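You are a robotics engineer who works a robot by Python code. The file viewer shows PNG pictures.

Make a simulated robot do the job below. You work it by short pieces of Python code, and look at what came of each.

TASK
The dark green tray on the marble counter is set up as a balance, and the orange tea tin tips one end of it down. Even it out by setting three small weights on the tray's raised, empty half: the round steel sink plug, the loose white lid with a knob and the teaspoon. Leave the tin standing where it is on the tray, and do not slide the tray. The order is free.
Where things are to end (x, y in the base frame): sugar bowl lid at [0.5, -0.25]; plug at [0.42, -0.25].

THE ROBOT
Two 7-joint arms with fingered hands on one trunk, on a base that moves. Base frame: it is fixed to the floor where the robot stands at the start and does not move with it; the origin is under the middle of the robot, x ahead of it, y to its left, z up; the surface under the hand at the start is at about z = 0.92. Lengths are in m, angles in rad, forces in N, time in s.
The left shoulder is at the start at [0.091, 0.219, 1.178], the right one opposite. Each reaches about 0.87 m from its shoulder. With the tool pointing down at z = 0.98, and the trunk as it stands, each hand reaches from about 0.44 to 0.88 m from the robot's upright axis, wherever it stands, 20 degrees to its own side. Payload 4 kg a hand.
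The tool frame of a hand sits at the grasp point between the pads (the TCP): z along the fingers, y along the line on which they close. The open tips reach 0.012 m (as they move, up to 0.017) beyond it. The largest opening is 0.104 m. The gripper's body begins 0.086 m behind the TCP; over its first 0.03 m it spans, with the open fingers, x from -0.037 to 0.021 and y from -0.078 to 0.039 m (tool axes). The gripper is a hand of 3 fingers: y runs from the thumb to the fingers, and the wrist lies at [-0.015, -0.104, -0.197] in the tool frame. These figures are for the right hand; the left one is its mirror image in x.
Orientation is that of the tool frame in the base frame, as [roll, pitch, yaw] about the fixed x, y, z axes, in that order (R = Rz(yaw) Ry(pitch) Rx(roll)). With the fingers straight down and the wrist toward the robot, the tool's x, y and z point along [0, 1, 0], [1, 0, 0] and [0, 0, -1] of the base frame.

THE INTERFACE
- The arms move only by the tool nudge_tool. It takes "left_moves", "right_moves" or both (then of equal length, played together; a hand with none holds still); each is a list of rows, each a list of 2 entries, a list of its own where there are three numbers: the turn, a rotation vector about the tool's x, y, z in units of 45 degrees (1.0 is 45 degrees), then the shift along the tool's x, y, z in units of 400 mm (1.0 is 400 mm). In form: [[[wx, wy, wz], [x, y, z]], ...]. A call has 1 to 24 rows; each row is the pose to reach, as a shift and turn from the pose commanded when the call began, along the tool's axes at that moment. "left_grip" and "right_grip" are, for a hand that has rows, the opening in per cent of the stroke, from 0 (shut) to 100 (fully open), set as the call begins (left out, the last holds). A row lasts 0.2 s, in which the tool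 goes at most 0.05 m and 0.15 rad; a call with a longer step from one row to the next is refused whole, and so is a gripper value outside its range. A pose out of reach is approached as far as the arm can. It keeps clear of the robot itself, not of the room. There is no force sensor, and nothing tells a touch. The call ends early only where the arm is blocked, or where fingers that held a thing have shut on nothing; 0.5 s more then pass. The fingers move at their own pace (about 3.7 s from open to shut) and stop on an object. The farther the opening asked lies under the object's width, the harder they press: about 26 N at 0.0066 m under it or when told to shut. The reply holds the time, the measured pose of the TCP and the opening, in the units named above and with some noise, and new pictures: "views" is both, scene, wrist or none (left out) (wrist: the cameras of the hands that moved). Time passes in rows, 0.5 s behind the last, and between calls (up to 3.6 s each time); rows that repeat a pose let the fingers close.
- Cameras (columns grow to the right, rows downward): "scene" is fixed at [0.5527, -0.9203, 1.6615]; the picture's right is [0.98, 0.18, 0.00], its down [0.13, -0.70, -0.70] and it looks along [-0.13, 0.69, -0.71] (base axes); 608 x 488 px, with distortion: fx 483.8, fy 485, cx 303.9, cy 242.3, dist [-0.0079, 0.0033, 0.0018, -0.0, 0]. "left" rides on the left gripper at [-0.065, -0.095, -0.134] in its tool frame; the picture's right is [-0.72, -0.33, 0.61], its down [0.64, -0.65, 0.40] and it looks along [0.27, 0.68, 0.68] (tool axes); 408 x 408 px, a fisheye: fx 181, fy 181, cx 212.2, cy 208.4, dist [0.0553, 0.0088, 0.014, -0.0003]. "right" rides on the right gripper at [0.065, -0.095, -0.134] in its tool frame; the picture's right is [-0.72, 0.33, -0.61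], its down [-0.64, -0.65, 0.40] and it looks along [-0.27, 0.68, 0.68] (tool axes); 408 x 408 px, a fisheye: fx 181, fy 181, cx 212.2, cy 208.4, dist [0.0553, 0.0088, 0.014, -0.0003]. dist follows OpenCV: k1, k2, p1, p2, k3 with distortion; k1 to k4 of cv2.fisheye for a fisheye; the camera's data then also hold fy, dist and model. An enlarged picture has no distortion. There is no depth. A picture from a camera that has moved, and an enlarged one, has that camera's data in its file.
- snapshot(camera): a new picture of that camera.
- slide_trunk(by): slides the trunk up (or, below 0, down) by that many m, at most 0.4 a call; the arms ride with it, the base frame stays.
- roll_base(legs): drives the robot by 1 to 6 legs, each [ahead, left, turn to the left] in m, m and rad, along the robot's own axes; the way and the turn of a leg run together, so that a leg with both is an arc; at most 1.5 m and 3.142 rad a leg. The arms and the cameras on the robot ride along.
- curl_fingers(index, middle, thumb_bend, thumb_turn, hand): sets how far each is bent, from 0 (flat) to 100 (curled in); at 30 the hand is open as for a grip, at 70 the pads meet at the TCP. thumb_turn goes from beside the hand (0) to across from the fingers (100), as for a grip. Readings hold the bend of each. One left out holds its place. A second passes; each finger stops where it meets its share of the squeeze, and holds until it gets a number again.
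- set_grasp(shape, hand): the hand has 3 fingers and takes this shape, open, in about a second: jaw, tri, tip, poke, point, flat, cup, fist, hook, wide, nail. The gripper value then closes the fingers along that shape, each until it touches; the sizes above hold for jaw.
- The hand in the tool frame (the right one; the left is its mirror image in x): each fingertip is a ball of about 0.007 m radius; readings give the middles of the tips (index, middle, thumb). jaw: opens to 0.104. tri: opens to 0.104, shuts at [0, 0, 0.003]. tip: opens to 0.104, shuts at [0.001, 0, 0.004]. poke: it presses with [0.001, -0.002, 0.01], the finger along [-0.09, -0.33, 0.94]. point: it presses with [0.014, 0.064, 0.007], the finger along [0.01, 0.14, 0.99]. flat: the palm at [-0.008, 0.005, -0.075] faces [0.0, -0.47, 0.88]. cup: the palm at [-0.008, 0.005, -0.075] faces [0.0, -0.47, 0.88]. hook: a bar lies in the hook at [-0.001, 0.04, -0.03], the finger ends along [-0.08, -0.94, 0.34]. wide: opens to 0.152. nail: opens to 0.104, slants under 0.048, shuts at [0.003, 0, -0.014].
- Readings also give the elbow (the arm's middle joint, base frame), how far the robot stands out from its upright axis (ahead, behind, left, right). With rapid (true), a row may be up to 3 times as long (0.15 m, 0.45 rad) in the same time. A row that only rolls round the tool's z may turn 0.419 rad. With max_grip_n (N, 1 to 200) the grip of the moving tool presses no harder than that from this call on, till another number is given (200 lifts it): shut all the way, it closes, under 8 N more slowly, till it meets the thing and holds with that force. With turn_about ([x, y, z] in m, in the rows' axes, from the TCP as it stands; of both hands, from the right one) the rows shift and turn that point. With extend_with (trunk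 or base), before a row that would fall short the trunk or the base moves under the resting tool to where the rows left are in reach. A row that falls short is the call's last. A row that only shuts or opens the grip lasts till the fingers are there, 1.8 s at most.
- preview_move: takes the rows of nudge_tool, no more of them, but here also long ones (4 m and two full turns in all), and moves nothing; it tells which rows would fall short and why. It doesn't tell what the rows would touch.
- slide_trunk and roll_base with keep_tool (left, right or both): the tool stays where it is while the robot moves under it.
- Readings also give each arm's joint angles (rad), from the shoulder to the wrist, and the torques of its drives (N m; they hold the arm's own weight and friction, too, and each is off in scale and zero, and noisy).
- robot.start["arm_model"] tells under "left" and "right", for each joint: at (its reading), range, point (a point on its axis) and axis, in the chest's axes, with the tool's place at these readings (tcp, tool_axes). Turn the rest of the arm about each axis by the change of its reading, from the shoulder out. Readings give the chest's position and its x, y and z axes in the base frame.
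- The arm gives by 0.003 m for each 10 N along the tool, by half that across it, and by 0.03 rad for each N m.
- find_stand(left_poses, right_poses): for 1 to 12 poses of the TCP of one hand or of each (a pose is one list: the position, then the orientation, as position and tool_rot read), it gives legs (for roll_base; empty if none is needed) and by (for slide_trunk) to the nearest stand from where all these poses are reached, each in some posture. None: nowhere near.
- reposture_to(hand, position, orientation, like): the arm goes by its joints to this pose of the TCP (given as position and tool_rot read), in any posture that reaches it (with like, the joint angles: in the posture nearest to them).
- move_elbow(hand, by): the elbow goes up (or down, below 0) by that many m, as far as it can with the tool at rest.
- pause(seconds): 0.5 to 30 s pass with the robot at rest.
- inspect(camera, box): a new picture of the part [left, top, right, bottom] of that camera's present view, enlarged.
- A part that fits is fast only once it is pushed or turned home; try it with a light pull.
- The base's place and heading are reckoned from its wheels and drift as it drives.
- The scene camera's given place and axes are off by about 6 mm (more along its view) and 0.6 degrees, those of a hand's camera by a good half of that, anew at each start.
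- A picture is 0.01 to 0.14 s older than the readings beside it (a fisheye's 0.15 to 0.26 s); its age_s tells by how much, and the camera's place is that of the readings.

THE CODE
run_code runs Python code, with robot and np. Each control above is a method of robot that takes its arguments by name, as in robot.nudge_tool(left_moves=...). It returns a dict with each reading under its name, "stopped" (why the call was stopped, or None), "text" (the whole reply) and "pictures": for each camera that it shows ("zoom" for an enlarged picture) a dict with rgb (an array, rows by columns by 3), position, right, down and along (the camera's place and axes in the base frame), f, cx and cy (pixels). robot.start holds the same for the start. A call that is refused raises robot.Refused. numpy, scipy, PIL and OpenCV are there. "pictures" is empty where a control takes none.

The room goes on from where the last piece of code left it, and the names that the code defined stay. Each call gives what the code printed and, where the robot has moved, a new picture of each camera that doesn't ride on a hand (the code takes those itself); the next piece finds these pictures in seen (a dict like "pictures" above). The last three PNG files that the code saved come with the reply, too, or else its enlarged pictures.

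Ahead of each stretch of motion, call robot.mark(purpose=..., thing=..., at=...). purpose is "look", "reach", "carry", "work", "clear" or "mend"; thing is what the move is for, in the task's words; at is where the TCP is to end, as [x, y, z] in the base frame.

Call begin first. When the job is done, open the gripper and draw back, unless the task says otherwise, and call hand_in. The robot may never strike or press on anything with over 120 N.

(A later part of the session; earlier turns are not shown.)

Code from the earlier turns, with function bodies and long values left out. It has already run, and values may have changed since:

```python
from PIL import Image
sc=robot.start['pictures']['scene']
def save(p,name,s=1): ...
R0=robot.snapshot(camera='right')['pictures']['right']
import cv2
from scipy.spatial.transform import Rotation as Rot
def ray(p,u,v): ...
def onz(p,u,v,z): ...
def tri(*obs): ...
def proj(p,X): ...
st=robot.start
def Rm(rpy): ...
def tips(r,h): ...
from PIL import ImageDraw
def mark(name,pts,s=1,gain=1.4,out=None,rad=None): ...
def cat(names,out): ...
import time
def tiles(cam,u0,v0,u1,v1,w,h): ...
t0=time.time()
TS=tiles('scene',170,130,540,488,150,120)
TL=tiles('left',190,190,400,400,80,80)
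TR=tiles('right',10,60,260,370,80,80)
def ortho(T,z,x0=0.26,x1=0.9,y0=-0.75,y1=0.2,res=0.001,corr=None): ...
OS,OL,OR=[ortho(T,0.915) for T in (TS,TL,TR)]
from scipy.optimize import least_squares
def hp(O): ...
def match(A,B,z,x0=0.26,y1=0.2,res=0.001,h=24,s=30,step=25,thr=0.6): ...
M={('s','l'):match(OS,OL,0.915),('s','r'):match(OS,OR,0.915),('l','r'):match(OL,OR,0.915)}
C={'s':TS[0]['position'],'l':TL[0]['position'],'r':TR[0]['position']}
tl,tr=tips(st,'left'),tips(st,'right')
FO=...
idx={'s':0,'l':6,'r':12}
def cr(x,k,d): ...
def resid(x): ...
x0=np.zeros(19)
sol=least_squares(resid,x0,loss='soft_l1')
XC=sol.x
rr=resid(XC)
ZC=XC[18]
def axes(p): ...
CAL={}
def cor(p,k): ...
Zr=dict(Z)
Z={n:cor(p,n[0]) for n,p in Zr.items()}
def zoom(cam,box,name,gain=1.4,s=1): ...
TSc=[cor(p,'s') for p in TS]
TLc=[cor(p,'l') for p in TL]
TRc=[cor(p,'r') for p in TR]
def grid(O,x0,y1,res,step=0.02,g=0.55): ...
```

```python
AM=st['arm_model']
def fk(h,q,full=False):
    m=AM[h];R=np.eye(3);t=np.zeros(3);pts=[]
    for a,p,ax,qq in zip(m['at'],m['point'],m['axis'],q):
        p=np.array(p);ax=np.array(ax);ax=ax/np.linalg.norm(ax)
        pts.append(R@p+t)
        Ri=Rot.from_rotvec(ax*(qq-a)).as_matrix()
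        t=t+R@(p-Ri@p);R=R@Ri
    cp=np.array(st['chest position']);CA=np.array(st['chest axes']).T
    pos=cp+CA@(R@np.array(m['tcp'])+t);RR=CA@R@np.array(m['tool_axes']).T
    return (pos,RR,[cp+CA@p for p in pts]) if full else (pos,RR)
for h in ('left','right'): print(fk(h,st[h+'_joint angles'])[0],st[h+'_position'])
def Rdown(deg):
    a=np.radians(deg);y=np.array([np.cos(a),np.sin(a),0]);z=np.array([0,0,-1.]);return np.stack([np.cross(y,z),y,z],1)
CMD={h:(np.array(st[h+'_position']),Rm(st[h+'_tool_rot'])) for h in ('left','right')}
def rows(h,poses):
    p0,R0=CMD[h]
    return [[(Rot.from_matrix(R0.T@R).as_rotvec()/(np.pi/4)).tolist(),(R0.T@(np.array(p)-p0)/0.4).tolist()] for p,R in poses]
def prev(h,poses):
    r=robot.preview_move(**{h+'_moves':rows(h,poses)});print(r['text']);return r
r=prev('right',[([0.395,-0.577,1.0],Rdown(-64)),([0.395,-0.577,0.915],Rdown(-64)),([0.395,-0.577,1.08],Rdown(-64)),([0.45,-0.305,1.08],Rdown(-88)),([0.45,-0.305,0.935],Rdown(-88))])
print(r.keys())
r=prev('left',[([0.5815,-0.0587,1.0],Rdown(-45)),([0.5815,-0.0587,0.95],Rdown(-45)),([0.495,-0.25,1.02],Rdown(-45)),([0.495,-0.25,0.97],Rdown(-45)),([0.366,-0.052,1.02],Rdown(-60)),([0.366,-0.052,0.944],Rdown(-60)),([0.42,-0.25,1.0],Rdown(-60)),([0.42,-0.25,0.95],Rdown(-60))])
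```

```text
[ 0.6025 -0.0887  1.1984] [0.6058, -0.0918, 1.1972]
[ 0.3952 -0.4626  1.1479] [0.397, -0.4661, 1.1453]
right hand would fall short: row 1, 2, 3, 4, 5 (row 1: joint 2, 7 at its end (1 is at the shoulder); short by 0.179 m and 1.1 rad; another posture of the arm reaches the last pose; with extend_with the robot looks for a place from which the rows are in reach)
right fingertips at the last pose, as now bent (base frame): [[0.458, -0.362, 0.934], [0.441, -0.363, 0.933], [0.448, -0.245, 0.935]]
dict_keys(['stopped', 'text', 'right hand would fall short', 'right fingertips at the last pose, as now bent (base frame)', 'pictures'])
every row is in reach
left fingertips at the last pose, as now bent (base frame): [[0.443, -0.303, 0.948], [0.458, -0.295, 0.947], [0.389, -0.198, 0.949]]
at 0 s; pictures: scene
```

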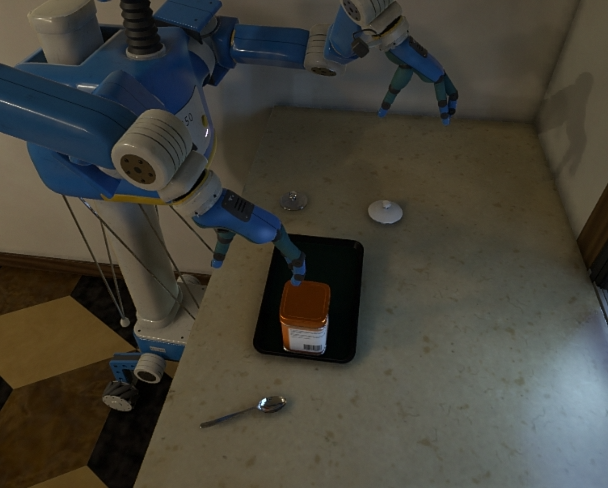

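```python
def ik(h,p,R,q0,w=0.02,qref=None):
    rg=np.array(AM[h]['range']);mid=rg.mean(1);half=(rg[:,1]-rg[:,0])/2
    def f(q):
        pp,RR=fk(h,q);e=[(pp-p)*10,Rot.from_matrix(RR@R.T).as_rotvec()*2,w*((q-mid)/half)**5]
        if qref is not None:e.append(0.01*(q-qref))
        return np.concatenate(e)
    s=least_squares(f,np.clip(q0,rg[:,0]+1e-3,rg[:,1]-1e-3),bounds=(rg[:,0],rg[:,1]),max_nfev=60)
    return s.x,np.linalg.norm(s.fun[:6]),np.min(np.minimum(s.x-rg[:,0],rg[:,1]-s.x))
def allik(h,p,R,n=14):
    rg=np.array(AM[h]['range']);rs=np.random.RandomState(0);out=[]
    for i in range(n):
        q,e,m=ik(h,np.array(p),R,rs.uniform(rg[:,0],rg[:,1]) if i else np.array(st[h+'_joint angles']))
        if e<0.01 and not any(np.abs(q-o).max()<0.3 for o in out):
            out.append(q);print('  ',i,np.round(q,2),'margin %.2f'%m,'elbow',np.round(fk(h,q,True)[2][3],2))
    return out
for p,a in (([0.395,-0.577,0.915],-64),([0.45,-0.305,0.935],-88),([0.395,-0.577,0.915],116),([0.45,-0.305,0.935],91)):
    print(p,a);allik('right',p,Rdown(a))
r=prev('right',[([0.395,-0.577,1.0],Rdown(116)),([0.395,-0.577,0.915],Rdown(116)),([0.395,-0.577,1.08],Rdown(116)),([0.45,-0.305,1.08],Rdown(91)),([0.45,-0.305,0.935],Rdown(91))])
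```

```text
[0.395, -0.577, 0.915] -64
   0 [ 0.11  2.14 -0.7   2.08  1.04 -0.86  1.88] margin 0.42 elbow [ 0.09 -0.5   1.32]
   1 [-0.62  1.51  0.44  2.03 -2.29  1.35 -1.65] margin 0.48 elbow [ 0.02 -0.54  1.16]
   3 [1.54 0.06 2.   2.1  2.23 1.06 2.22] margin 0.42 elbow [ 0.41 -0.18  1.14]
   5 [ 0.35  2.1  -0.9   2.09 -2.12  0.91 -1.3 ] margin 0.43 elbow [ 0.08 -0.51  1.3 ]
   6 [-0.33  1.16  0.43  2.05  0.65 -1.61  1.21] margin 0.39 elbow [ 0.02 -0.52  1.04]
   7 [ 1.31 -0.02  1.79  2.1  -0.85 -1.25 -0.75] margin 0.38 elbow [ 0.39 -0.18  1.07]
   9 [ 0.85 -0.02  1.36  2.1  -0.67 -1.57 -0.42] margin 0.38 elbow [ 0.33 -0.21  0.95]
[0.45, -0.305, 0.935] -88
   1 [ 1.83  1.26 -2.01  2.19 -1.72  1.62 -0.39] margin 0.32 elbow [ 0.29 -0.44  1.29]
   6 [ 0.5  -0.35  0.29  2.17  1.88  2.01 -2.5 ] margin 0.00 elbow [ 0.23 -0.11  0.9 ]
   7 [ 0.5  -0.35  0.29  2.17 -1.27 -2.    0.64] margin 0.00 elbow [ 0.23 -0.11  0.9 ]
[0.395, -0.577, 0.915] 116
   0 [ 1.24  1.63 -1.77  1.1  -0.67  1.68  0.65] margin 0.32 elbow [ 0.19 -0.52  1.22]
   1 [ 1.59  0.73  2.32  1.08  1.03  1.85 -0.27] margin 0.16 elbow [ 0.37 -0.37  1.21]
   4 [ 1.55  0.69  2.24  1.09 -2.03 -1.9   2.84] margin 0.11 elbow [ 0.38 -0.36  1.2 ]
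   6 [ 0.9   1.62 -1.28  1.09  2.33 -1.76 -2.41] margin 0.25 elbow [ 0.18 -0.53  1.2 ]
[0.45, -0.305, 0.935] 91
   0 [ 1.09  1.65 -1.29  1.89 -0.8   1.06  1.76] margin 0.63 elbow [ 0.18 -0.52  1.22]
   1 [1.97 0.05 2.37 1.87 1.48 1.76 0.14] margin 0.20 elbow [ 0.39 -0.13  1.27]
   6 [ 0.43  1.39 -0.38  1.86  2.03 -1.36 -1.16] margin 0.65 elbow [ 0.17 -0.53  1.11]
   7 [ 1.99  0.06  2.39  1.87 -1.68 -1.74 -2.99] margin 0.01 elbow [ 0.39 -0.13  1.27]
every row is in reach
right fingertips at the last pose, as now bent (base frame): [[0.443, -0.246, 0.934], [0.46, -0.245, 0.933], [0.451, -0.363, 0.935]]
at 0 s; pictures: scene
```

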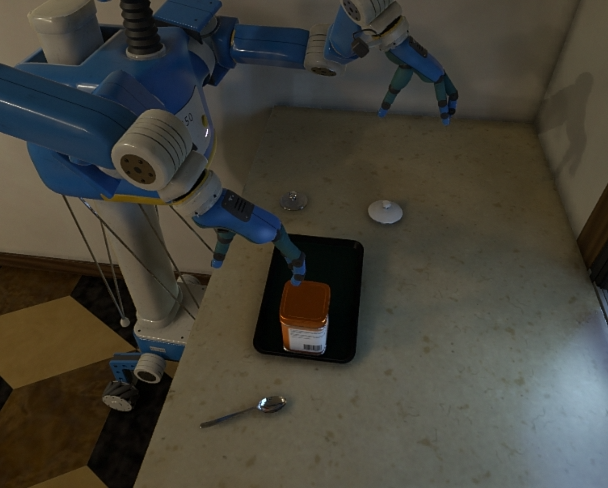

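```python
Image.fromarray(np.hstack([grid(ortho(T,0.926,0.31,0.47,-0.63,-0.52,0.0002),0.31,-0.52,0.0002,step=0.01,g=0.6) for T in ([Z['s_spoon']],[Z['r_spoon']])])).save('o.png')
zoom('scene',[320,0,480,128],'s_lhand',1.6)
```

```text
at 0 s; pictures: o.png, s_lhand.png
```

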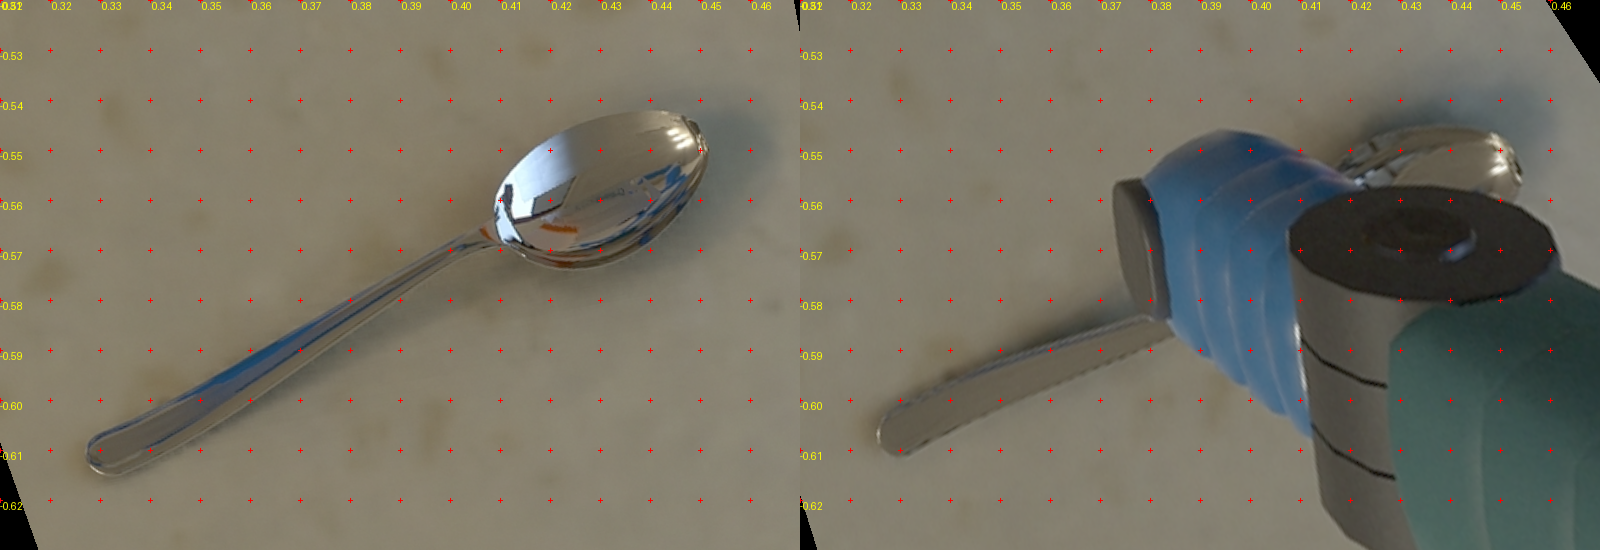

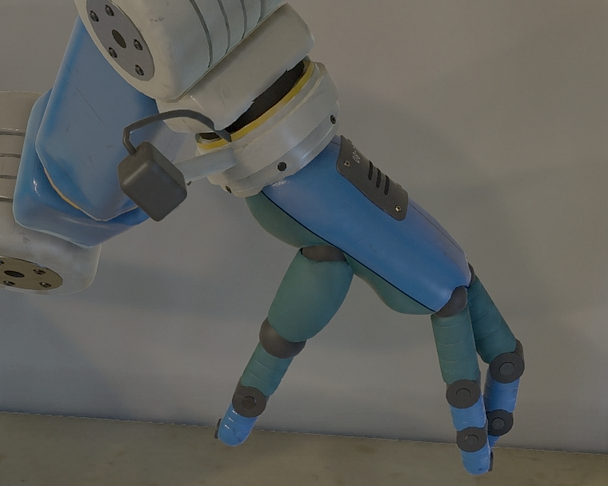

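```python
from scipy.spatial.transform import Slerp
from math import comb
R0c=cor(R0,'r')
for uv in [(252,276),(262,300),(290,335),(315,345)]: print(onz(R0c,*uv,0.92))
def bez(P,t):
    n=len(P)-1;return sum(comb(n,i)*(1-t)**(n-i)*t**i*np.array(P[i],float) for i in range(n+1))
def ease(n,a=0.25):
    t=np.linspace(0,1,401);v=np.minimum(1,np.minimum(t,1-t)/a+0.08);s=np.concatenate([[0],np.cumsum((v[1:]+v[:-1])/2)]);s/=s[-1]
    return np.interp(np.arange(1,n+1)/n,t,s)
def path(h,ctrl,R1,n,rot=(0,1),start=None):
    p0,R0_=start or CMD[h];P=[p0]+list(ctrl);tt=np.linspace(0,1,400);pts=np.array([bez(P,t) for t in tt])
    L=np.concatenate([[0],np.cumsum(np.linalg.norm(np.diff(pts,axis=0),axis=1))])+tt*1e-9;L/=L[-1]
    sl=Slerp([0,1],Rot.from_matrix([R0_,R1]))
    return [(bez(P,np.interp(s,L,tt)),sl(np.clip((s-rot[0])/(rot[1]-rot[0]),0,1)).as_matrix()) for s in ease(n)]
def steps(h,poses):
    ps=[CMD[h]]+poses
    return max(np.linalg.norm(np.array(a[0])-b[0]) for a,b in zip(ps,ps[1:])),max(Rot.from_matrix(a[1].T@b[1]).magnitude() for a,b in zip(ps,ps[1:]))
LAST=st
def report(r,h):
    e=Rot.from_matrix(Rm(r[h+'_tool_rot'])@CMD[h][1].T).as_rotvec()
    print(h,'t',r['t'],'stopped',r['stopped'],'pos',r[h+'_position'],'err',np.array(r[h+'_position'])-CMD[h][0],'roterr',e,'w',r[h+'_gripper_width'])
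    print(' q',r[h+'_joint angles'],'bend',r[h+'_bend'],'\n tips',tips(r,h).round(4).tolist(),r[h+'_fingertips'],'\n tq',r[h+'_joint torques'])
def go(moves,**kw):
    global LAST
    r=robot.nudge_tool(**{h+'_moves':rows(h,p) for h,p in moves.items()},**kw);LAST=r
    for h,p in moves.items():
        CMD[h]=(np.array(p[-1][0]),p[-1][1]);report(r,h)
    if r['stopped']:print(r['text'])
    return r
P1=path('right',[[0.39,-0.58,1.14],[0.3892,-0.5799,0.985]],Rdown(116),20,rot=(0,0.95))
print(steps('right',P1));r=prev('right',P1)
```

```text
[ 0.5612 -0.7568  0.92  ]
[ 0.5114 -0.824   0.92  ]
[ 0.4539 -1.0154  0.92  ]
[ 0.4644 -1.2383  0.92  ]
(np.float64(0.014085391464090529), 0.1351423050512128)
every row is in reach
right fingertips at the last pose, as now bent (base frame): [[0.358, -0.529, 0.984], [0.373, -0.521, 0.983], [0.415, -0.632, 0.986]]
at 0 s; pictures: scene
```

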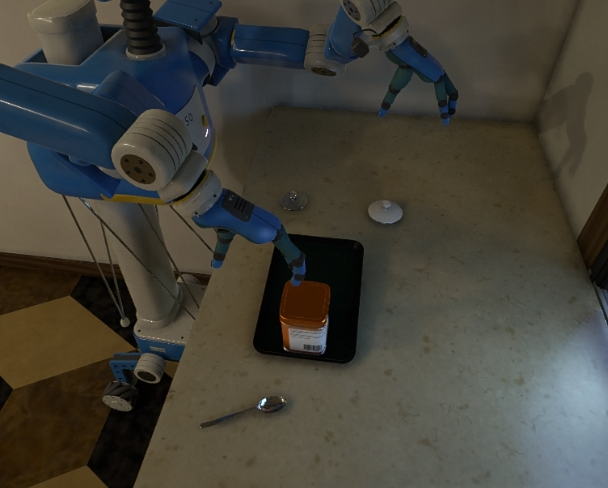

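```python
robot.mark(purpose='reach',thing='teaspoon',at=[0.389,-0.580,0.935])
P1=path('right',[[0.39,-0.58,1.14],[0.3892,-0.5799,0.965]],Rdown(116),20,rot=(0,0.92))
print(steps('right',P1))
r=go({'right':P1},right_grip=20,views='wrist')
save(r['pictures']['right'],'r.png',2)
def zat(cam,X,half,name,gain=1.4,s=1):
    p=cor(robot.snapshot(camera=cam)['pictures'][cam],cam[0]);u,v=proj(p,X);H,W=p['rgb'].shape[:2];hw=half*W/H
    u=np.clip(u,hw,W-hw);v=np.clip(v,half,H-half)
    return zoom(cam,[u-hw,v-half,u+hw,v+half],name,gain,s)
zat('right',[0.389,-0.58,0.93],65,'r_sp2',s=2);zat('scene',[0.389,-0.58,0.94],50,'s_sp2')
print(r['chest position'],r['robot x, y, heading'])
```

```text
(np.float64(0.015191223685138179), 0.1395491193463609)
right t 5.3 stopped None pos [0.3889, -0.5783, 0.9666] err [-0.0003  0.0016  0.0016] roterr [-0.005  -0.0002 -0.0012] w 0.0198
 q [0.969, 1.714, -1.251, 1.168, -0.801, 1.831, 0.792] bend [62.0, 62.0, 62.0, 100.0] 
 tips [[0.3766, -0.5651, 0.9625], [0.3916, -0.5581, 0.9625], [0.3973, -0.595, 0.9642]] [[0.0053, 0.0173, 0.004], [-0.0113, 0.017, 0.004], [-0.0003, -0.0187, 0.0025]] 
 tq [7.69, 11.38, 6.97, -1.63, 0.39, 0.5, -0.09]
[0.0024, -0.0034, 1.1563] [-0.0043, 0.0016, 0.003]
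at 5 s; pictures: scene, r.png, r_sp2.png, s_sp2.png
```

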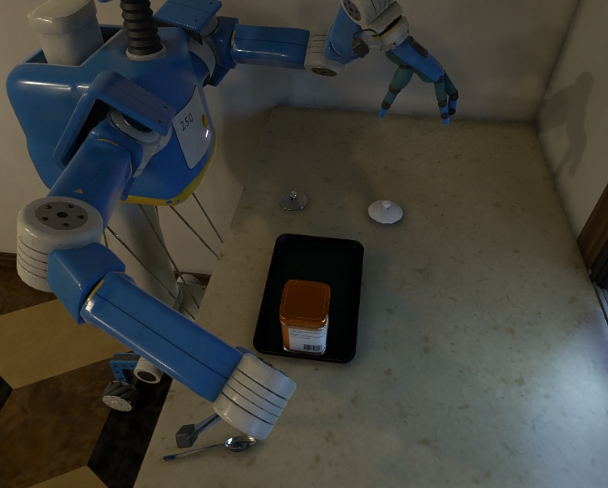

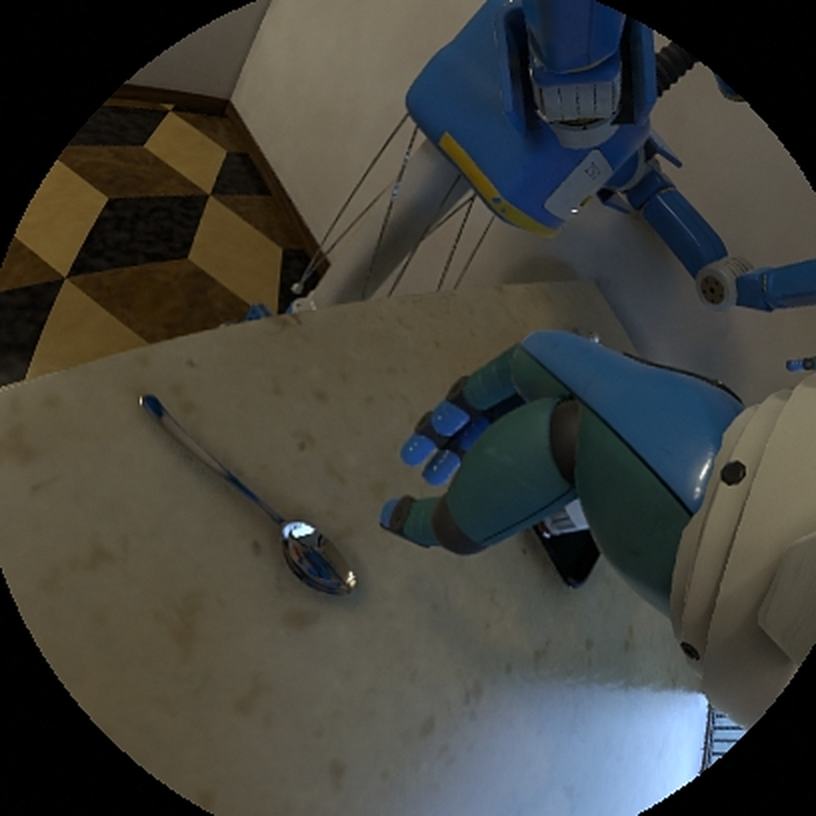

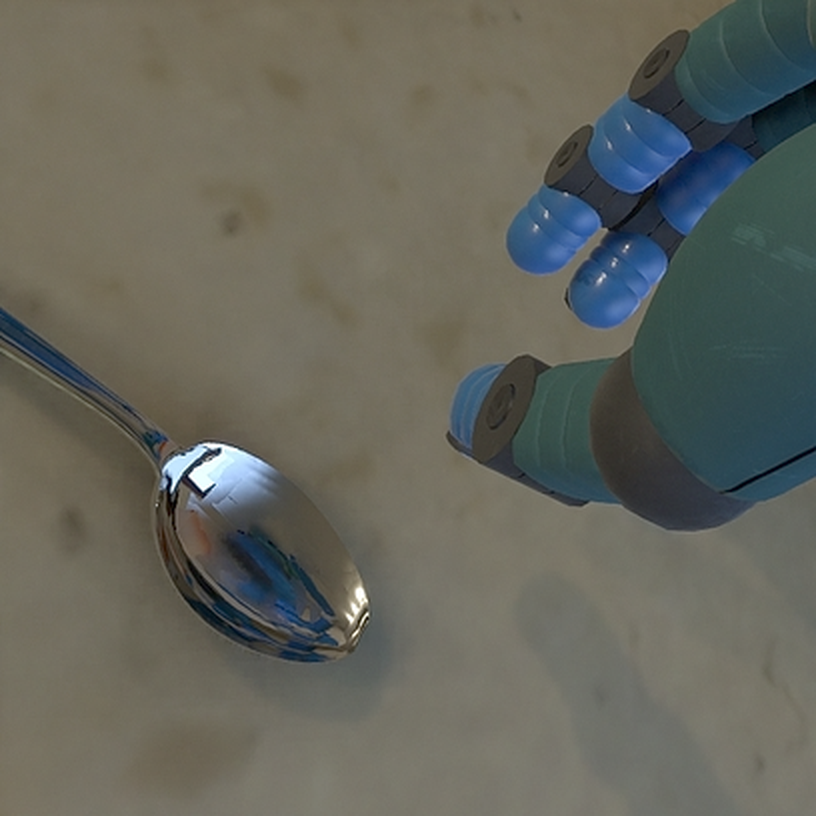

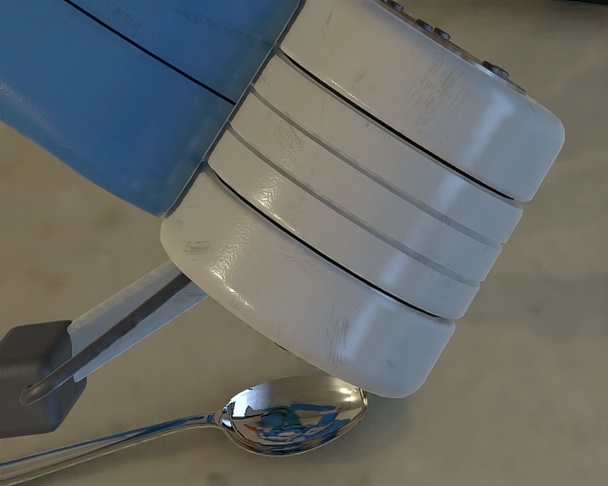

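```python
zoom('scene',[155,400,265,488],'s_sp3');zoom('right',[58,182,190,314],'r_sp3',s=2)
a=seen['scene']['rgb'].astype(float);b=sc['rgb'].astype(float)
Image.fromarray(np.clip(np.abs(a-b)*3,0,255).astype(np.uint8)).save('d.png')
```

```text
at 5 s; pictures: s_sp3.png, r_sp3.png, d.png
```

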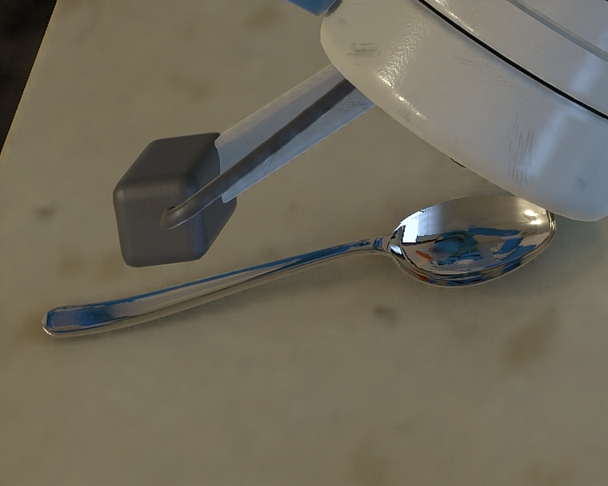

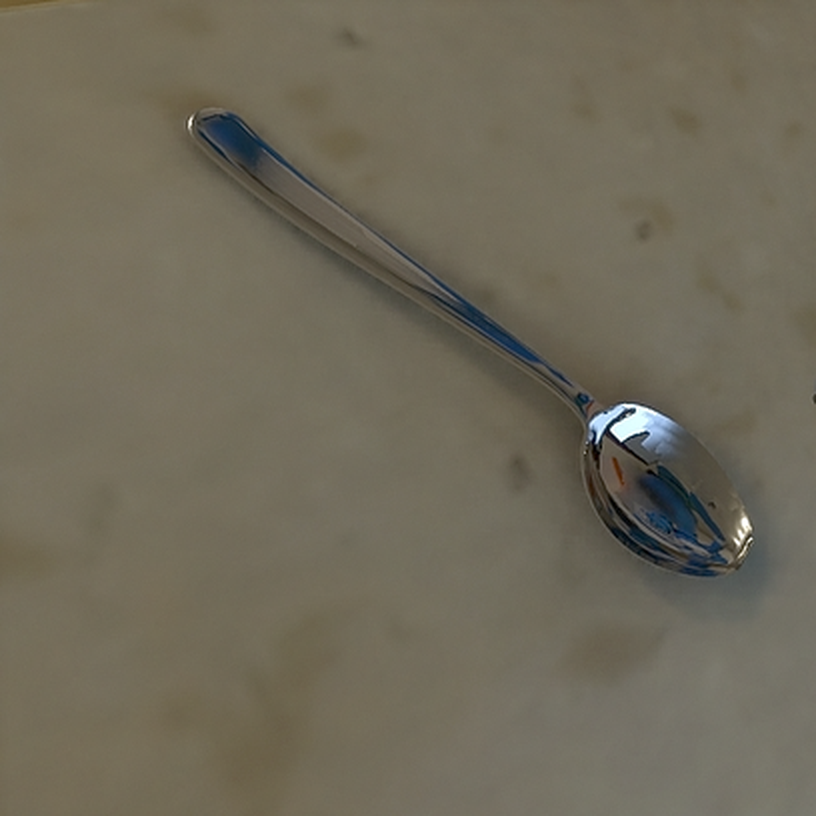

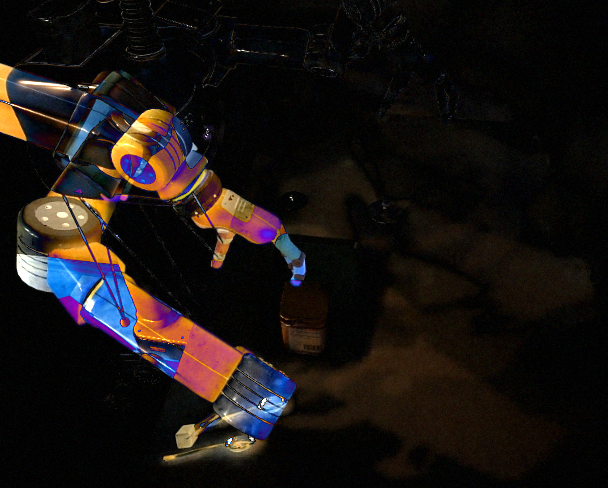

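```python
S,Rr=Z['s_sp3'],Z['r_sp3']
def t2(n,a,b): 
    X=tri((S,*a),(Rr,(b[0]-.5)/2,(b[1]-.5)/2));print(n,X);return X[0]
e=t2('end',(43,324),(192,116));tp=t2('tip',(555,220),(750,551));nk=t2('neck',(386,243),(589,412))
t2('spot',(383,312),(517,470));t2('spot',(45,211),(348,37));t2('spot',(530,345),(605,650))
print(np.degrees(np.arctan2(*(tp-e)[1::-1])),np.linalg.norm(tp-e))
print([proj(Z['r_sp2'],X)*2 for X in tips(LAST,'right')])
ax=(tp-e);ax[2]=0;ax/=np.linalg.norm(ax);nn=np.array([-ax[1],ax[0],0])
for p,uv in [(S,(100,316)),(S,(200,292)),(S,(280,269)),(S,(330,254)),(Rr,(150,105)),(Rr,(200,137)),(Rr,(240,164)),(Rr,(265,181))]:
    o,d=ray(p,*uv);X=o+d*((e-o)@nn)/(d@nn);print(X,(X-e)@ax)
```

```text
end (array([ 0.2905, -0.6705,  0.927 ]), array([0.0008, 0.0008]))
tip (array([ 0.4192, -0.6212,  0.9337]), array([0.0002, 0.0002]))
neck (array([ 0.3757, -0.6361,  0.9339]), array([0.0005, 0.0005]))
spot (array([ 0.3784, -0.6508,  0.9262]), array([0.0001, 0.0001]))
spot (array([ 0.2767, -0.6392,  0.921 ]), array([0.0004, 0.0004]))
spot (array([ 0.4186, -0.6503,  0.9205]), array([0.0001, 0.0001]))
20.978900239882627 0.1380261539681194
[array([547.9144, 234.2387]), array([607.1949, 286.8442]), array([503.9244, 402.0733])]
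[ 0.3041 -0.6653  0.927 ] 0.014528359904003228
[ 0.3293 -0.6557  0.9302] 0.04156953648342984
[ 0.3499 -0.6478  0.935 ] 0.06361265492190543
[ 0.3628 -0.6428  0.9385] 0.07742352508378482
[ 0.3129 -0.662   0.9219] 0.02395445466691096
[ 0.3338 -0.6539  0.9299] 0.04640648504719324
[ 0.3508 -0.6474  0.935 ] 0.0645408602401994
[ 0.3614 -0.6434  0.9381] 0.07594180522888636
at 5 s; pictures: none, as the robot has not moved
```

```python
box=dict(x0=0.25,x1=0.5,y0=-0.72,y1=-0.5,res=0.0005)
A=ortho(TSc,ZC,**box);B=ortho([Z['r_sp3'],Z['r_sp2']],ZC,**box)
m=match(A,B,ZC,x0=0.25,y1=-0.5,res=0.0005,h=30,s=12,step=30,thr=0.55)
print(len(m),np.median(m[:,1]-m[:,0],0),np.std(m[:,1]-m[:,0],0))
for p,a,b in ((S,(43,324),(555,220)),(Rr,(96,58),(375,275.5)),(Z['s_spoon'],(56,319),(529,178))):
    e=onz(p,*a,0.9222);tp=onz(p,*b,0.931);ax=(tp-e);ax[2]=0;ax/=np.linalg.norm(ax);nn=np.array([-ax[1],ax[0],0])
    print(e,tp,np.degrees(np.arctan2(ax[1],ax[0])),np.linalg.norm(tp-e))
    for uv in ([(100,316),(200,292),(280,269),(330,254),(386,243)] if p is S else [(150,103),(200,137),(240,164),(265,181),(294,206)] if p is Rr else [(200,276),(280,246),(330,227),(372,216)]):
        o,d=ray(p,*uv);X=o+d*((e-o)@nn)/(d@nn);print('   ',X,round((X-e)@ax,4),onz(p,*uv,0.931))
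```

```text
24 [0.001  0.0004 0.    ] [0.0005 0.0006 0.    ]
[ 0.2881 -0.6684  0.9222] [ 0.4188 -0.6203  0.931 ] 20.222169106633164 0.1395414618279987
    [ 0.3021 -0.6633  0.9209] 0.0149 [ 0.3054 -0.6667  0.931 ]
    [ 0.3278 -0.6538  0.9249] 0.0423 [ 0.3296 -0.656   0.931 ]
    [ 0.3487 -0.6461  0.9305] 0.0646 [ 0.3488 -0.6463  0.931 ]
    [ 0.3618 -0.6413  0.9344] 0.0785 [ 0.3609 -0.64    0.931 ]
    [ 0.376  -0.6361  0.9352] 0.0936 [ 0.375  -0.6345  0.931 ]
[ 0.2891 -0.6703  0.9222] [ 0.4201 -0.6197  0.931 ] 21.090454754878735 0.14073066286038777
    [ 0.3118 -0.6615  0.921 ] 0.0243 [ 0.3152 -0.6634  0.931 ]
    [ 0.3332 -0.6533  0.9271] 0.0473 [ 0.3341 -0.6542  0.931 ]
    [ 0.3504 -0.6466  0.9322] 0.0657 [ 0.3502 -0.6463  0.931 ]
    [ 0.3612 -0.6425  0.9353] 0.0773 [ 0.3608 -0.6411  0.931 ]
    [ 0.3756 -0.6369  0.9341] 0.0928 [ 0.3757 -0.6358  0.931 ]
[ 0.3267 -0.6105  0.9222] [ 0.4511 -0.5496  0.931 ] 26.06892966738567 0.13882222968147118
    [ 0.3638 -0.5923  0.9249] 0.0414 [ 0.3654 -0.595   0.931 ]
    [ 0.3851 -0.5819  0.93  ] 0.065 [ 0.3853 -0.5824  0.931 ]
    [ 0.3984 -0.5754  0.9333] 0.0798 [ 0.3979 -0.5743  0.931 ]
    [ 0.4094 -0.57    0.9332] 0.0921 [ 0.409 -0.569  0.931]
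at 5 s; pictures: none, as the robot has not moved
```

```python
RG=Rdown(110.7)@Rot.from_rotvec([0,-np.radians(9),0]).as_matrix();print(RG)
G=np.array([0.356,-0.644,0.9342]);off=np.array([-0.0003,0.0014,0.0014])
P2=path('right',[[0.356,-0.6455,0.966],[0.3563,-0.6454,0.962],G-off],RG,9,rot=(0,0.7))
print(steps('right',P2),np.array([p for p,_ in P2]))
r=prev('right',P2)
if 'every row is in reach' in r['text']:
    robot.mark(purpose='reach',thing='teaspoon',at=G.tolist())
    r=go({'right':P2})
    zat('right',G,50,'r_sp4',s=2)
```

```text
[[-0.9239 -0.3535  0.1463]
 [-0.3491  0.9354  0.0553]
 [-0.1564  0.     -0.9877]]
(np.float64(0.013463810017012239), 0.036691681124564196) [[ 0.3874 -0.5835  0.9651]
 [ 0.3828 -0.5925  0.9651]
 [ 0.3768 -0.6045  0.9651]
 [ 0.3707 -0.6165  0.9646]
 [ 0.3647 -0.6285  0.9632]
 [ 0.3591 -0.6397  0.9586]
 [ 0.3565 -0.645   0.9469]
 [ 0.3563 -0.6454  0.9369]
 [ 0.3563 -0.6454  0.9328]]
every row is in reach
right fingertips at the last pose, as now bent (base frame): [[0.345, -0.63, 0.93], [0.361, -0.624, 0.933], [0.363, -0.661, 0.932]]
right t 7.4 stopped None pos [0.3566, -0.6452, 0.9342] err [0.0003 0.0002 0.0014] roterr [-0.0008 -0.0024  0.0021] w 0.0198
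 q [0.792, 1.731, -1.286, 0.944, -0.637, 1.773, 0.489] bend [62.0, 62.0, 62.0, 100.0] 
 tips [[0.3462, -0.6307, 0.9294], [0.3616, -0.6251, 0.932], [0.3639, -0.6624, 0.9318]] [[0.0053, 0.0173, 0.004], [-0.0113, 0.017, 0.004], [-0.0003, -0.0187, 0.0025]] 
 tq [5.36, 13.5, 5.68, -2.58, 0.26, 0.4, -0.09]
at 7 s; pictures: scene, r_sp4.png
```

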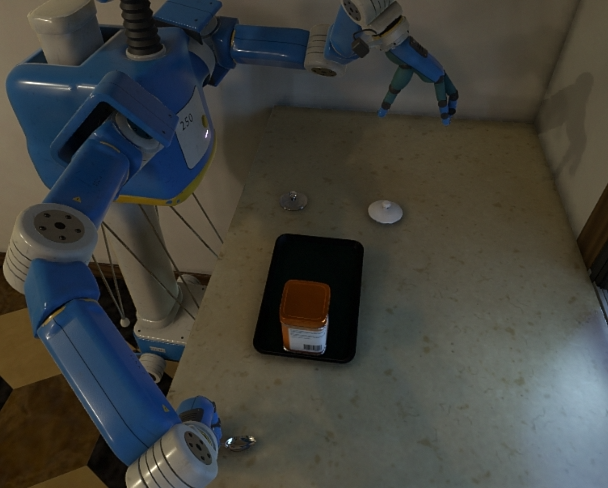

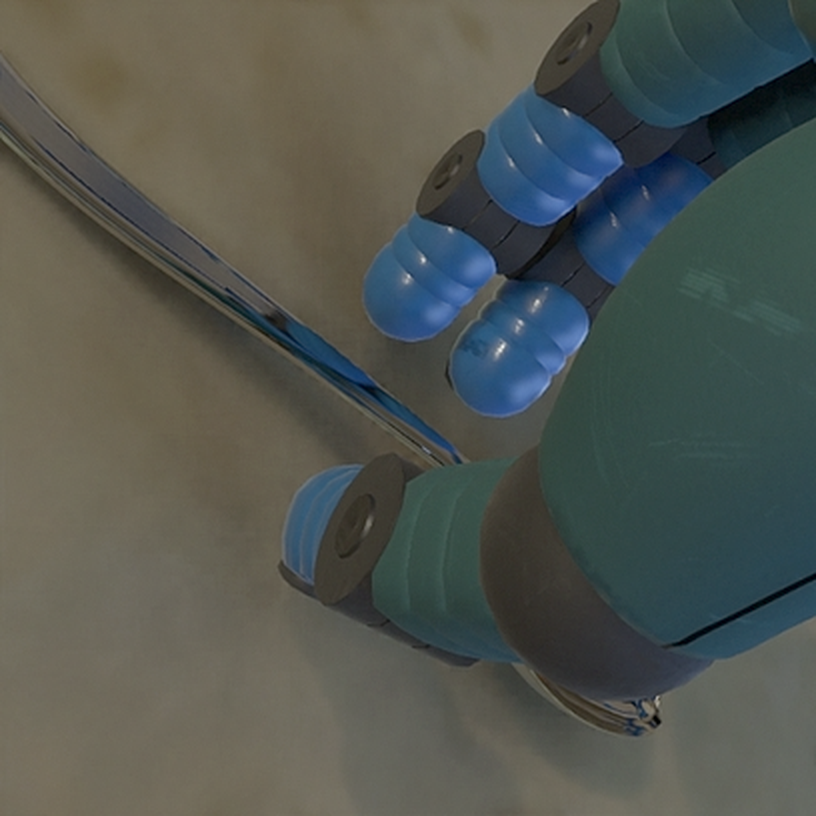

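```python
r=go({'right':[CMD['right']]},right_grip=0,max_grip_n=8)
zat('right',G,50,'r_sp5',s=2)
```

```text
right t 8.8 stopped None pos [0.3566, -0.6451, 0.9344] err [0.0003 0.0003 0.0016] roterr [-0.0008 -0.0024  0.0021] w 0.0008
 q [0.794, 1.731, -1.286, 0.946, -0.639, 1.773, 0.489] bend [69.0, 70.0, 69.0, 100.0] 
 tips [[0.3491, -0.6397, 0.9301], [0.3641, -0.6338, 0.9321], [0.361, -0.6526, 0.9317]] [[0.0057, 0.0077, 0.0034], [-0.0105, 0.0079, 0.004], [-0.001, -0.0086, 0.0029]] 
 tq [5.77, 13.93, 5.7, -2.24, 0.31, 0.48, -0.07]
at 9 s; pictures: scene, r_sp5.png
```

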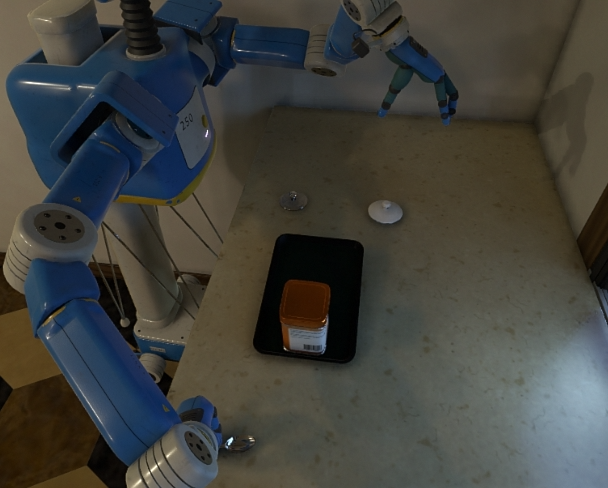

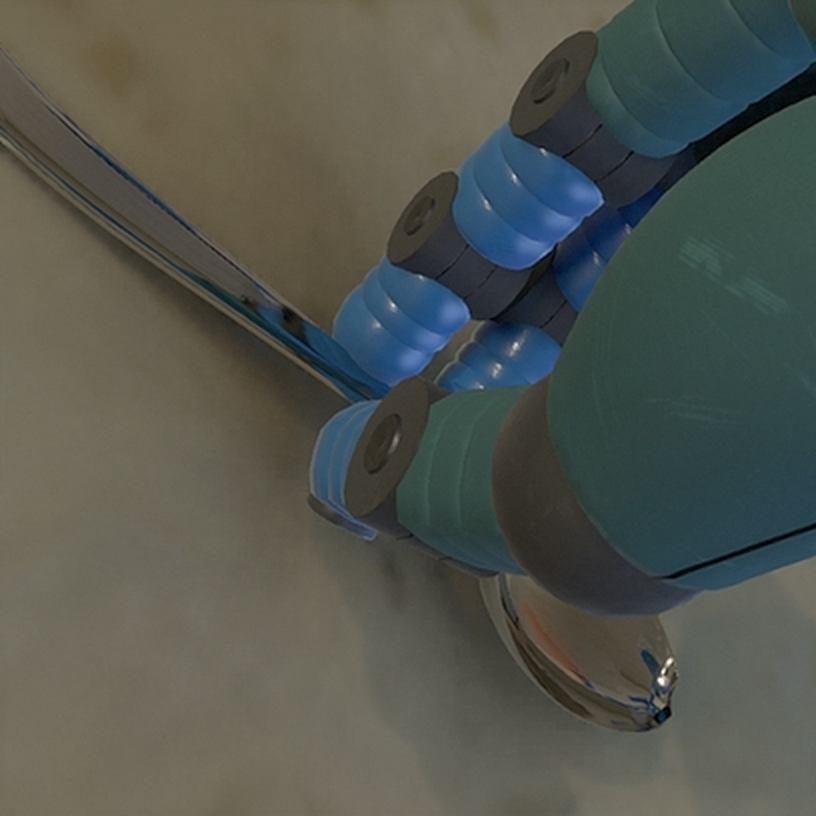

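```python
zoom('right',[130,170,260,300],'r_sp6',s=2)
robot.mark(purpose='carry',thing='teaspoon',at=[0.46,-0.305,0.955])
P3=path('right',[CMD['right'][0]+[0,0.002,0.04]],RG,5)
r=go({'right':P3})
zoom('right',[130,170,260,300],'r_sp7',s=2);zoom('scene',[190,400,290,480],'s_sp7')
```

```text
right t 10.3 stopped None pos [0.3572, -0.6424, 0.9753] err [0.0009 0.001  0.0025] roterr [-0.0008 -0.0024  0.0021] w 0.0
 q [0.845, 1.777, -1.25, 0.965, -0.661, 1.841, 0.543] bend [70.0, 71.0, 70.0, 100.0] 
 tips [[0.3505, -0.6406, 0.9707], [0.366, -0.6332, 0.9741], [0.3599, -0.647, 0.974]] [[0.0063, 0.0041, 0.0036], [-0.0112, 0.0055, 0.003], [-0.0007, -0.0053, 0.0014]] 
 tq [5.62, 13.25, 6.15, -2.61, 0.37, 0.46, -0.14]
at 10 s; pictures: scene, r_sp6.png, r_sp7.png, s_sp7.png
```

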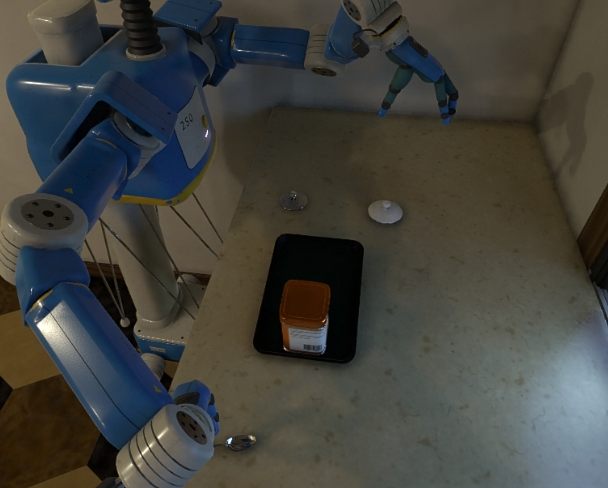

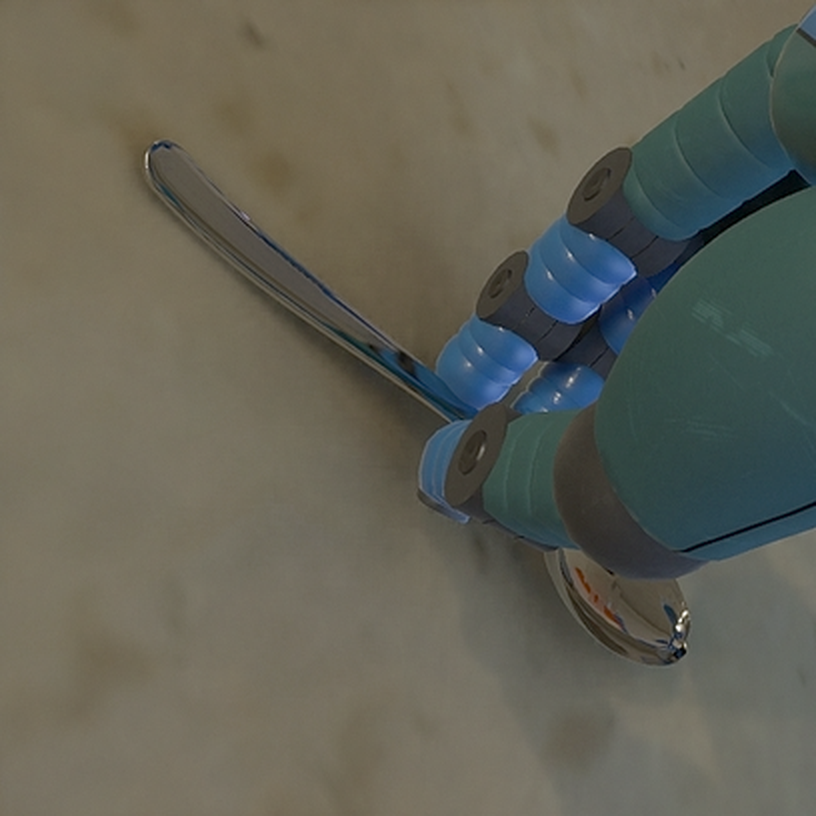

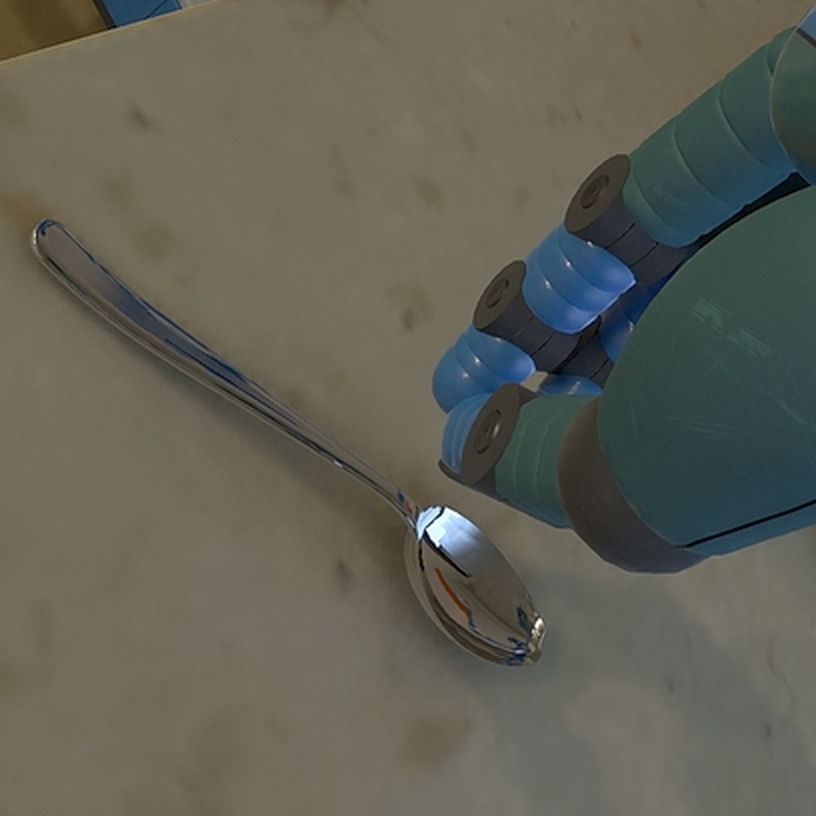

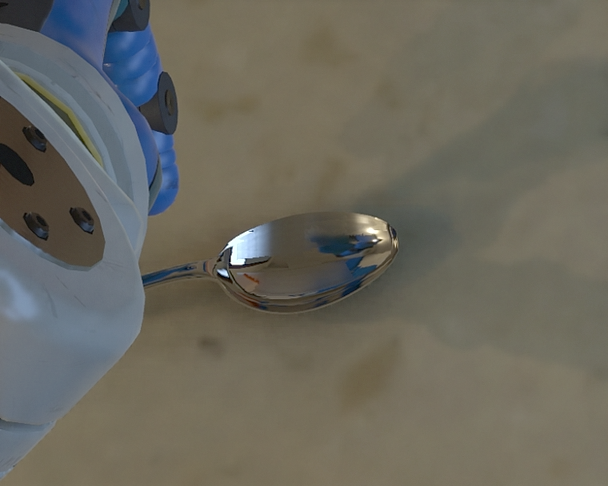

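```python
for n in ['r_sp3','r_sp4','r_sp6','r_sp7']:
    B=ortho([Z[n]],ZC,**box)
    m=match(A,B,ZC,x0=0.25,y1=-0.5,res=0.0005,h=24,s=12,step=16,thr=0.55)
    if len(m)<4: print(n,len(m));continue
    c=Z[n]['position']
    f=lambda x:((c+x+(m[:,1]-c)*(ZC-c[2]-x[2])/(ZC-c[2])-m[:,0])[:,:2]/0.0005).ravel()
    s=least_squares(f,np.zeros(3),loss='cauchy')
    print(n,len(m),np.median(m[:,1]-m[:,0],0),'cam shift',s.x,np.median(np.abs(s.fun)),c)
ims=[grid(ortho([Z[n]],0.93,0.28,0.43,-0.685,-0.6,0.0002),0.28,-0.6,0.0002,step=0.01,g=0.6) for n in ['s_sp3','r_sp3','r_sp4','r_sp6','r_sp7','s_sp7']]
Image.fromarray(np.vstack([np.hstack(ims[:2]),np.hstack(ims[2:4]),np.hstack(ims[4:])])).save('o.png')
```

```text
r_sp3 69 [ 0.0009 -0.0001  0.    ] cam shift [-0.0013  0.0011 -0.0019] 0.46313837014871906 [ 0.3745 -0.6958  1.1017]
r_sp4 4 [0.002  0.0019 0.    ] cam shift [ 0.0038  0.009  -0.0091] 1.8449442998069165 [ 0.3122 -0.7676  1.0581]
r_sp6 34 [ 0.0012 -0.0015  0.    ] cam shift [-0.0012  0.0026 -0.0008] 0.45192200444255093 [ 0.3122 -0.7674  1.0584]
r_sp7 101 [ 0.001  -0.0028  0.    ] cam shift [-0.001   0.0032 -0.0004] 0.3155834907396793 [ 0.3118 -0.7657  1.0973]
at 10 s; pictures: o.png
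```

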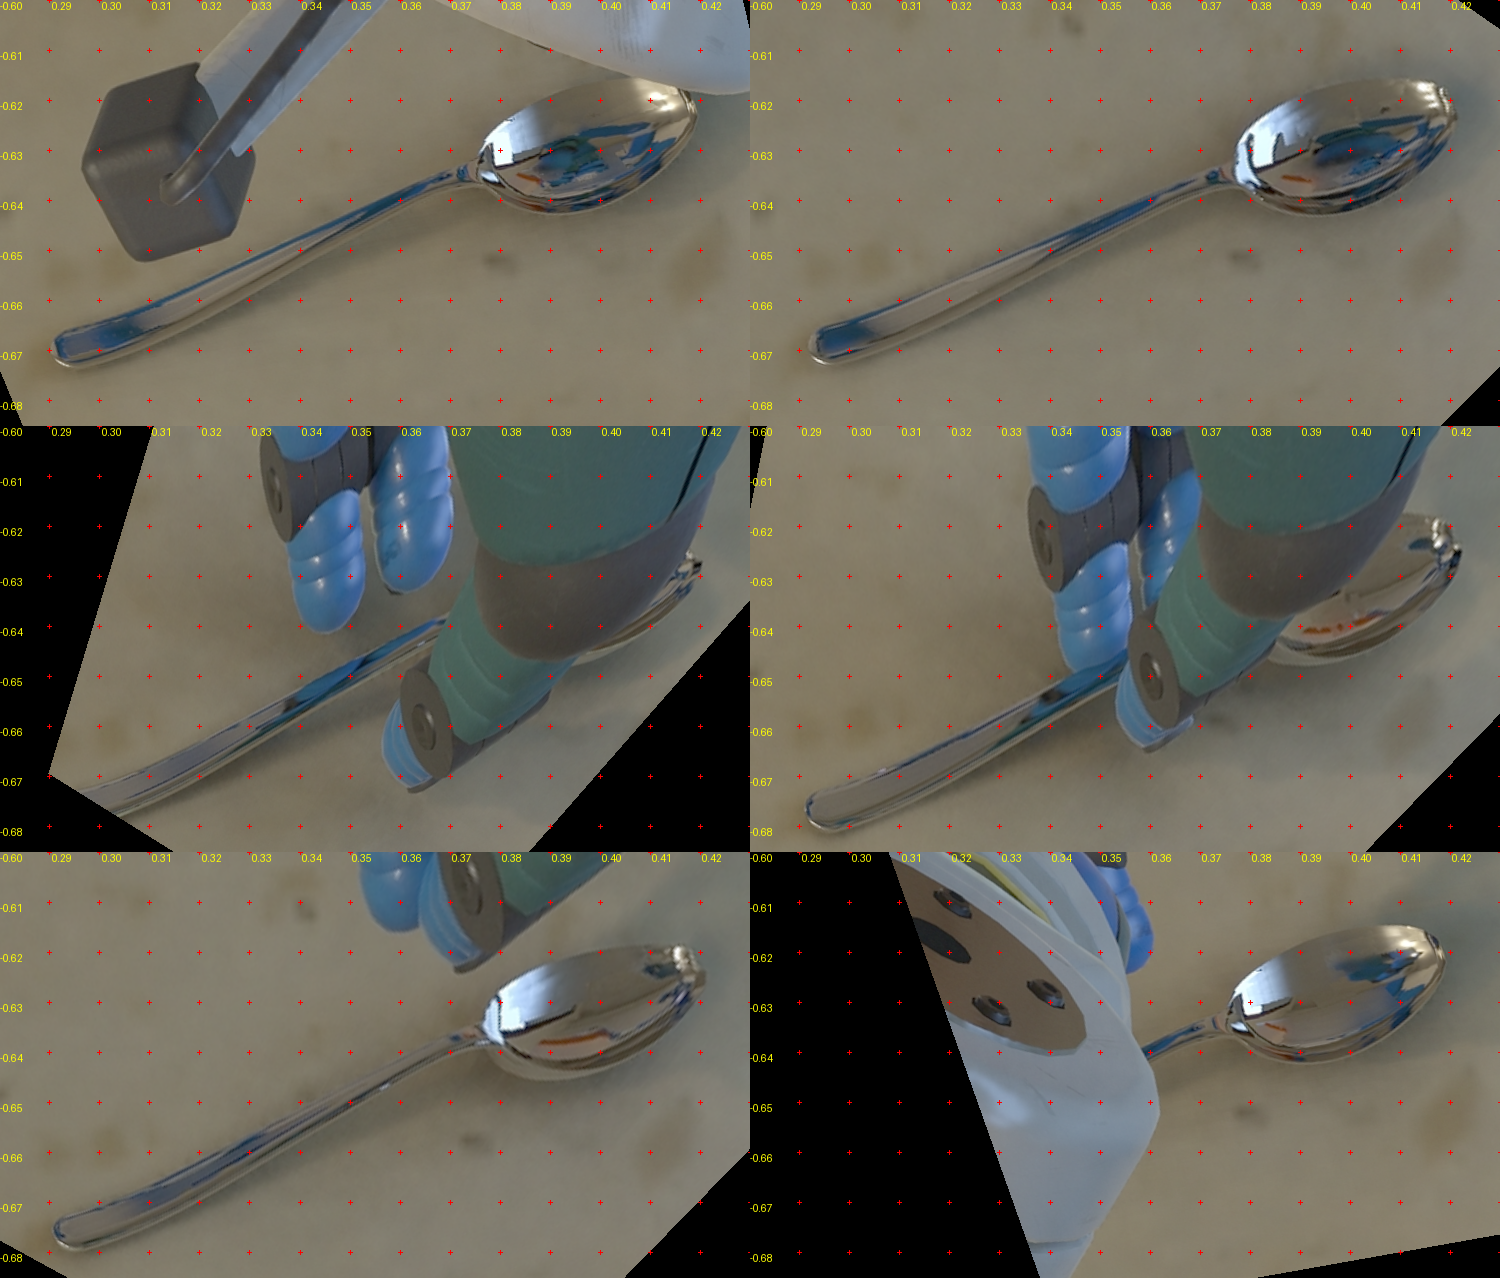

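```python
def strip(p,e,deg,z,res=0.0001,s0=-0.01,s1=0.15,w=0.018,g=0.6):
    a=np.radians(deg);ax=np.array([np.cos(a),np.sin(a),0]);nn=np.array([-ax[1],ax[0],0])
    Sg,Ng=np.meshgrid(np.arange(s0,s1,res),np.arange(w,-w,-res));P=np.array([e[0],e[1],z])+Sg[...,None]*ax+Ng[...,None]*nn
    d=P-p['position'];c=d@p['along'];u=p['cx']+p['f']*(d@p['right'])/c;v=p['cy']+p['f']*(d@p['down'])/c
    im=cv2.remap(np.asarray(p['rgb']).astype(np.float32),u.astype(np.float32),v.astype(np.float32),cv2.INTER_CUBIC).clip(0,255)
    dd=d[d.shape[0]//2,d.shape[1]//2];print('slope n,s per z',dd@nn/dd[2],dd@ax/dd[2])
    return grid(im,s0,w,res,step=0.005,g=g)
Image.fromarray(np.vstack([strip(Z[n],(0.3267,-0.6105),26.07,0.92) for n in ['s_spoon','r_spoon','r_t']]+[strip(Z[n],(0.2885,-0.6692),20.7,0.92) for n in ['r_sp4']])).save('o.png')
```

```text
slope n,s per z -0.4957734381109736 -0.007253182819137577
slope n,s per z 0.5546573592294872 -0.005593833819417787
slope n,s per z 0.5546573592294872 -0.005593833819417787
slope n,s per z -0.7276951920055489 -0.5983325519888527
at 10 s; pictures: o.png
```

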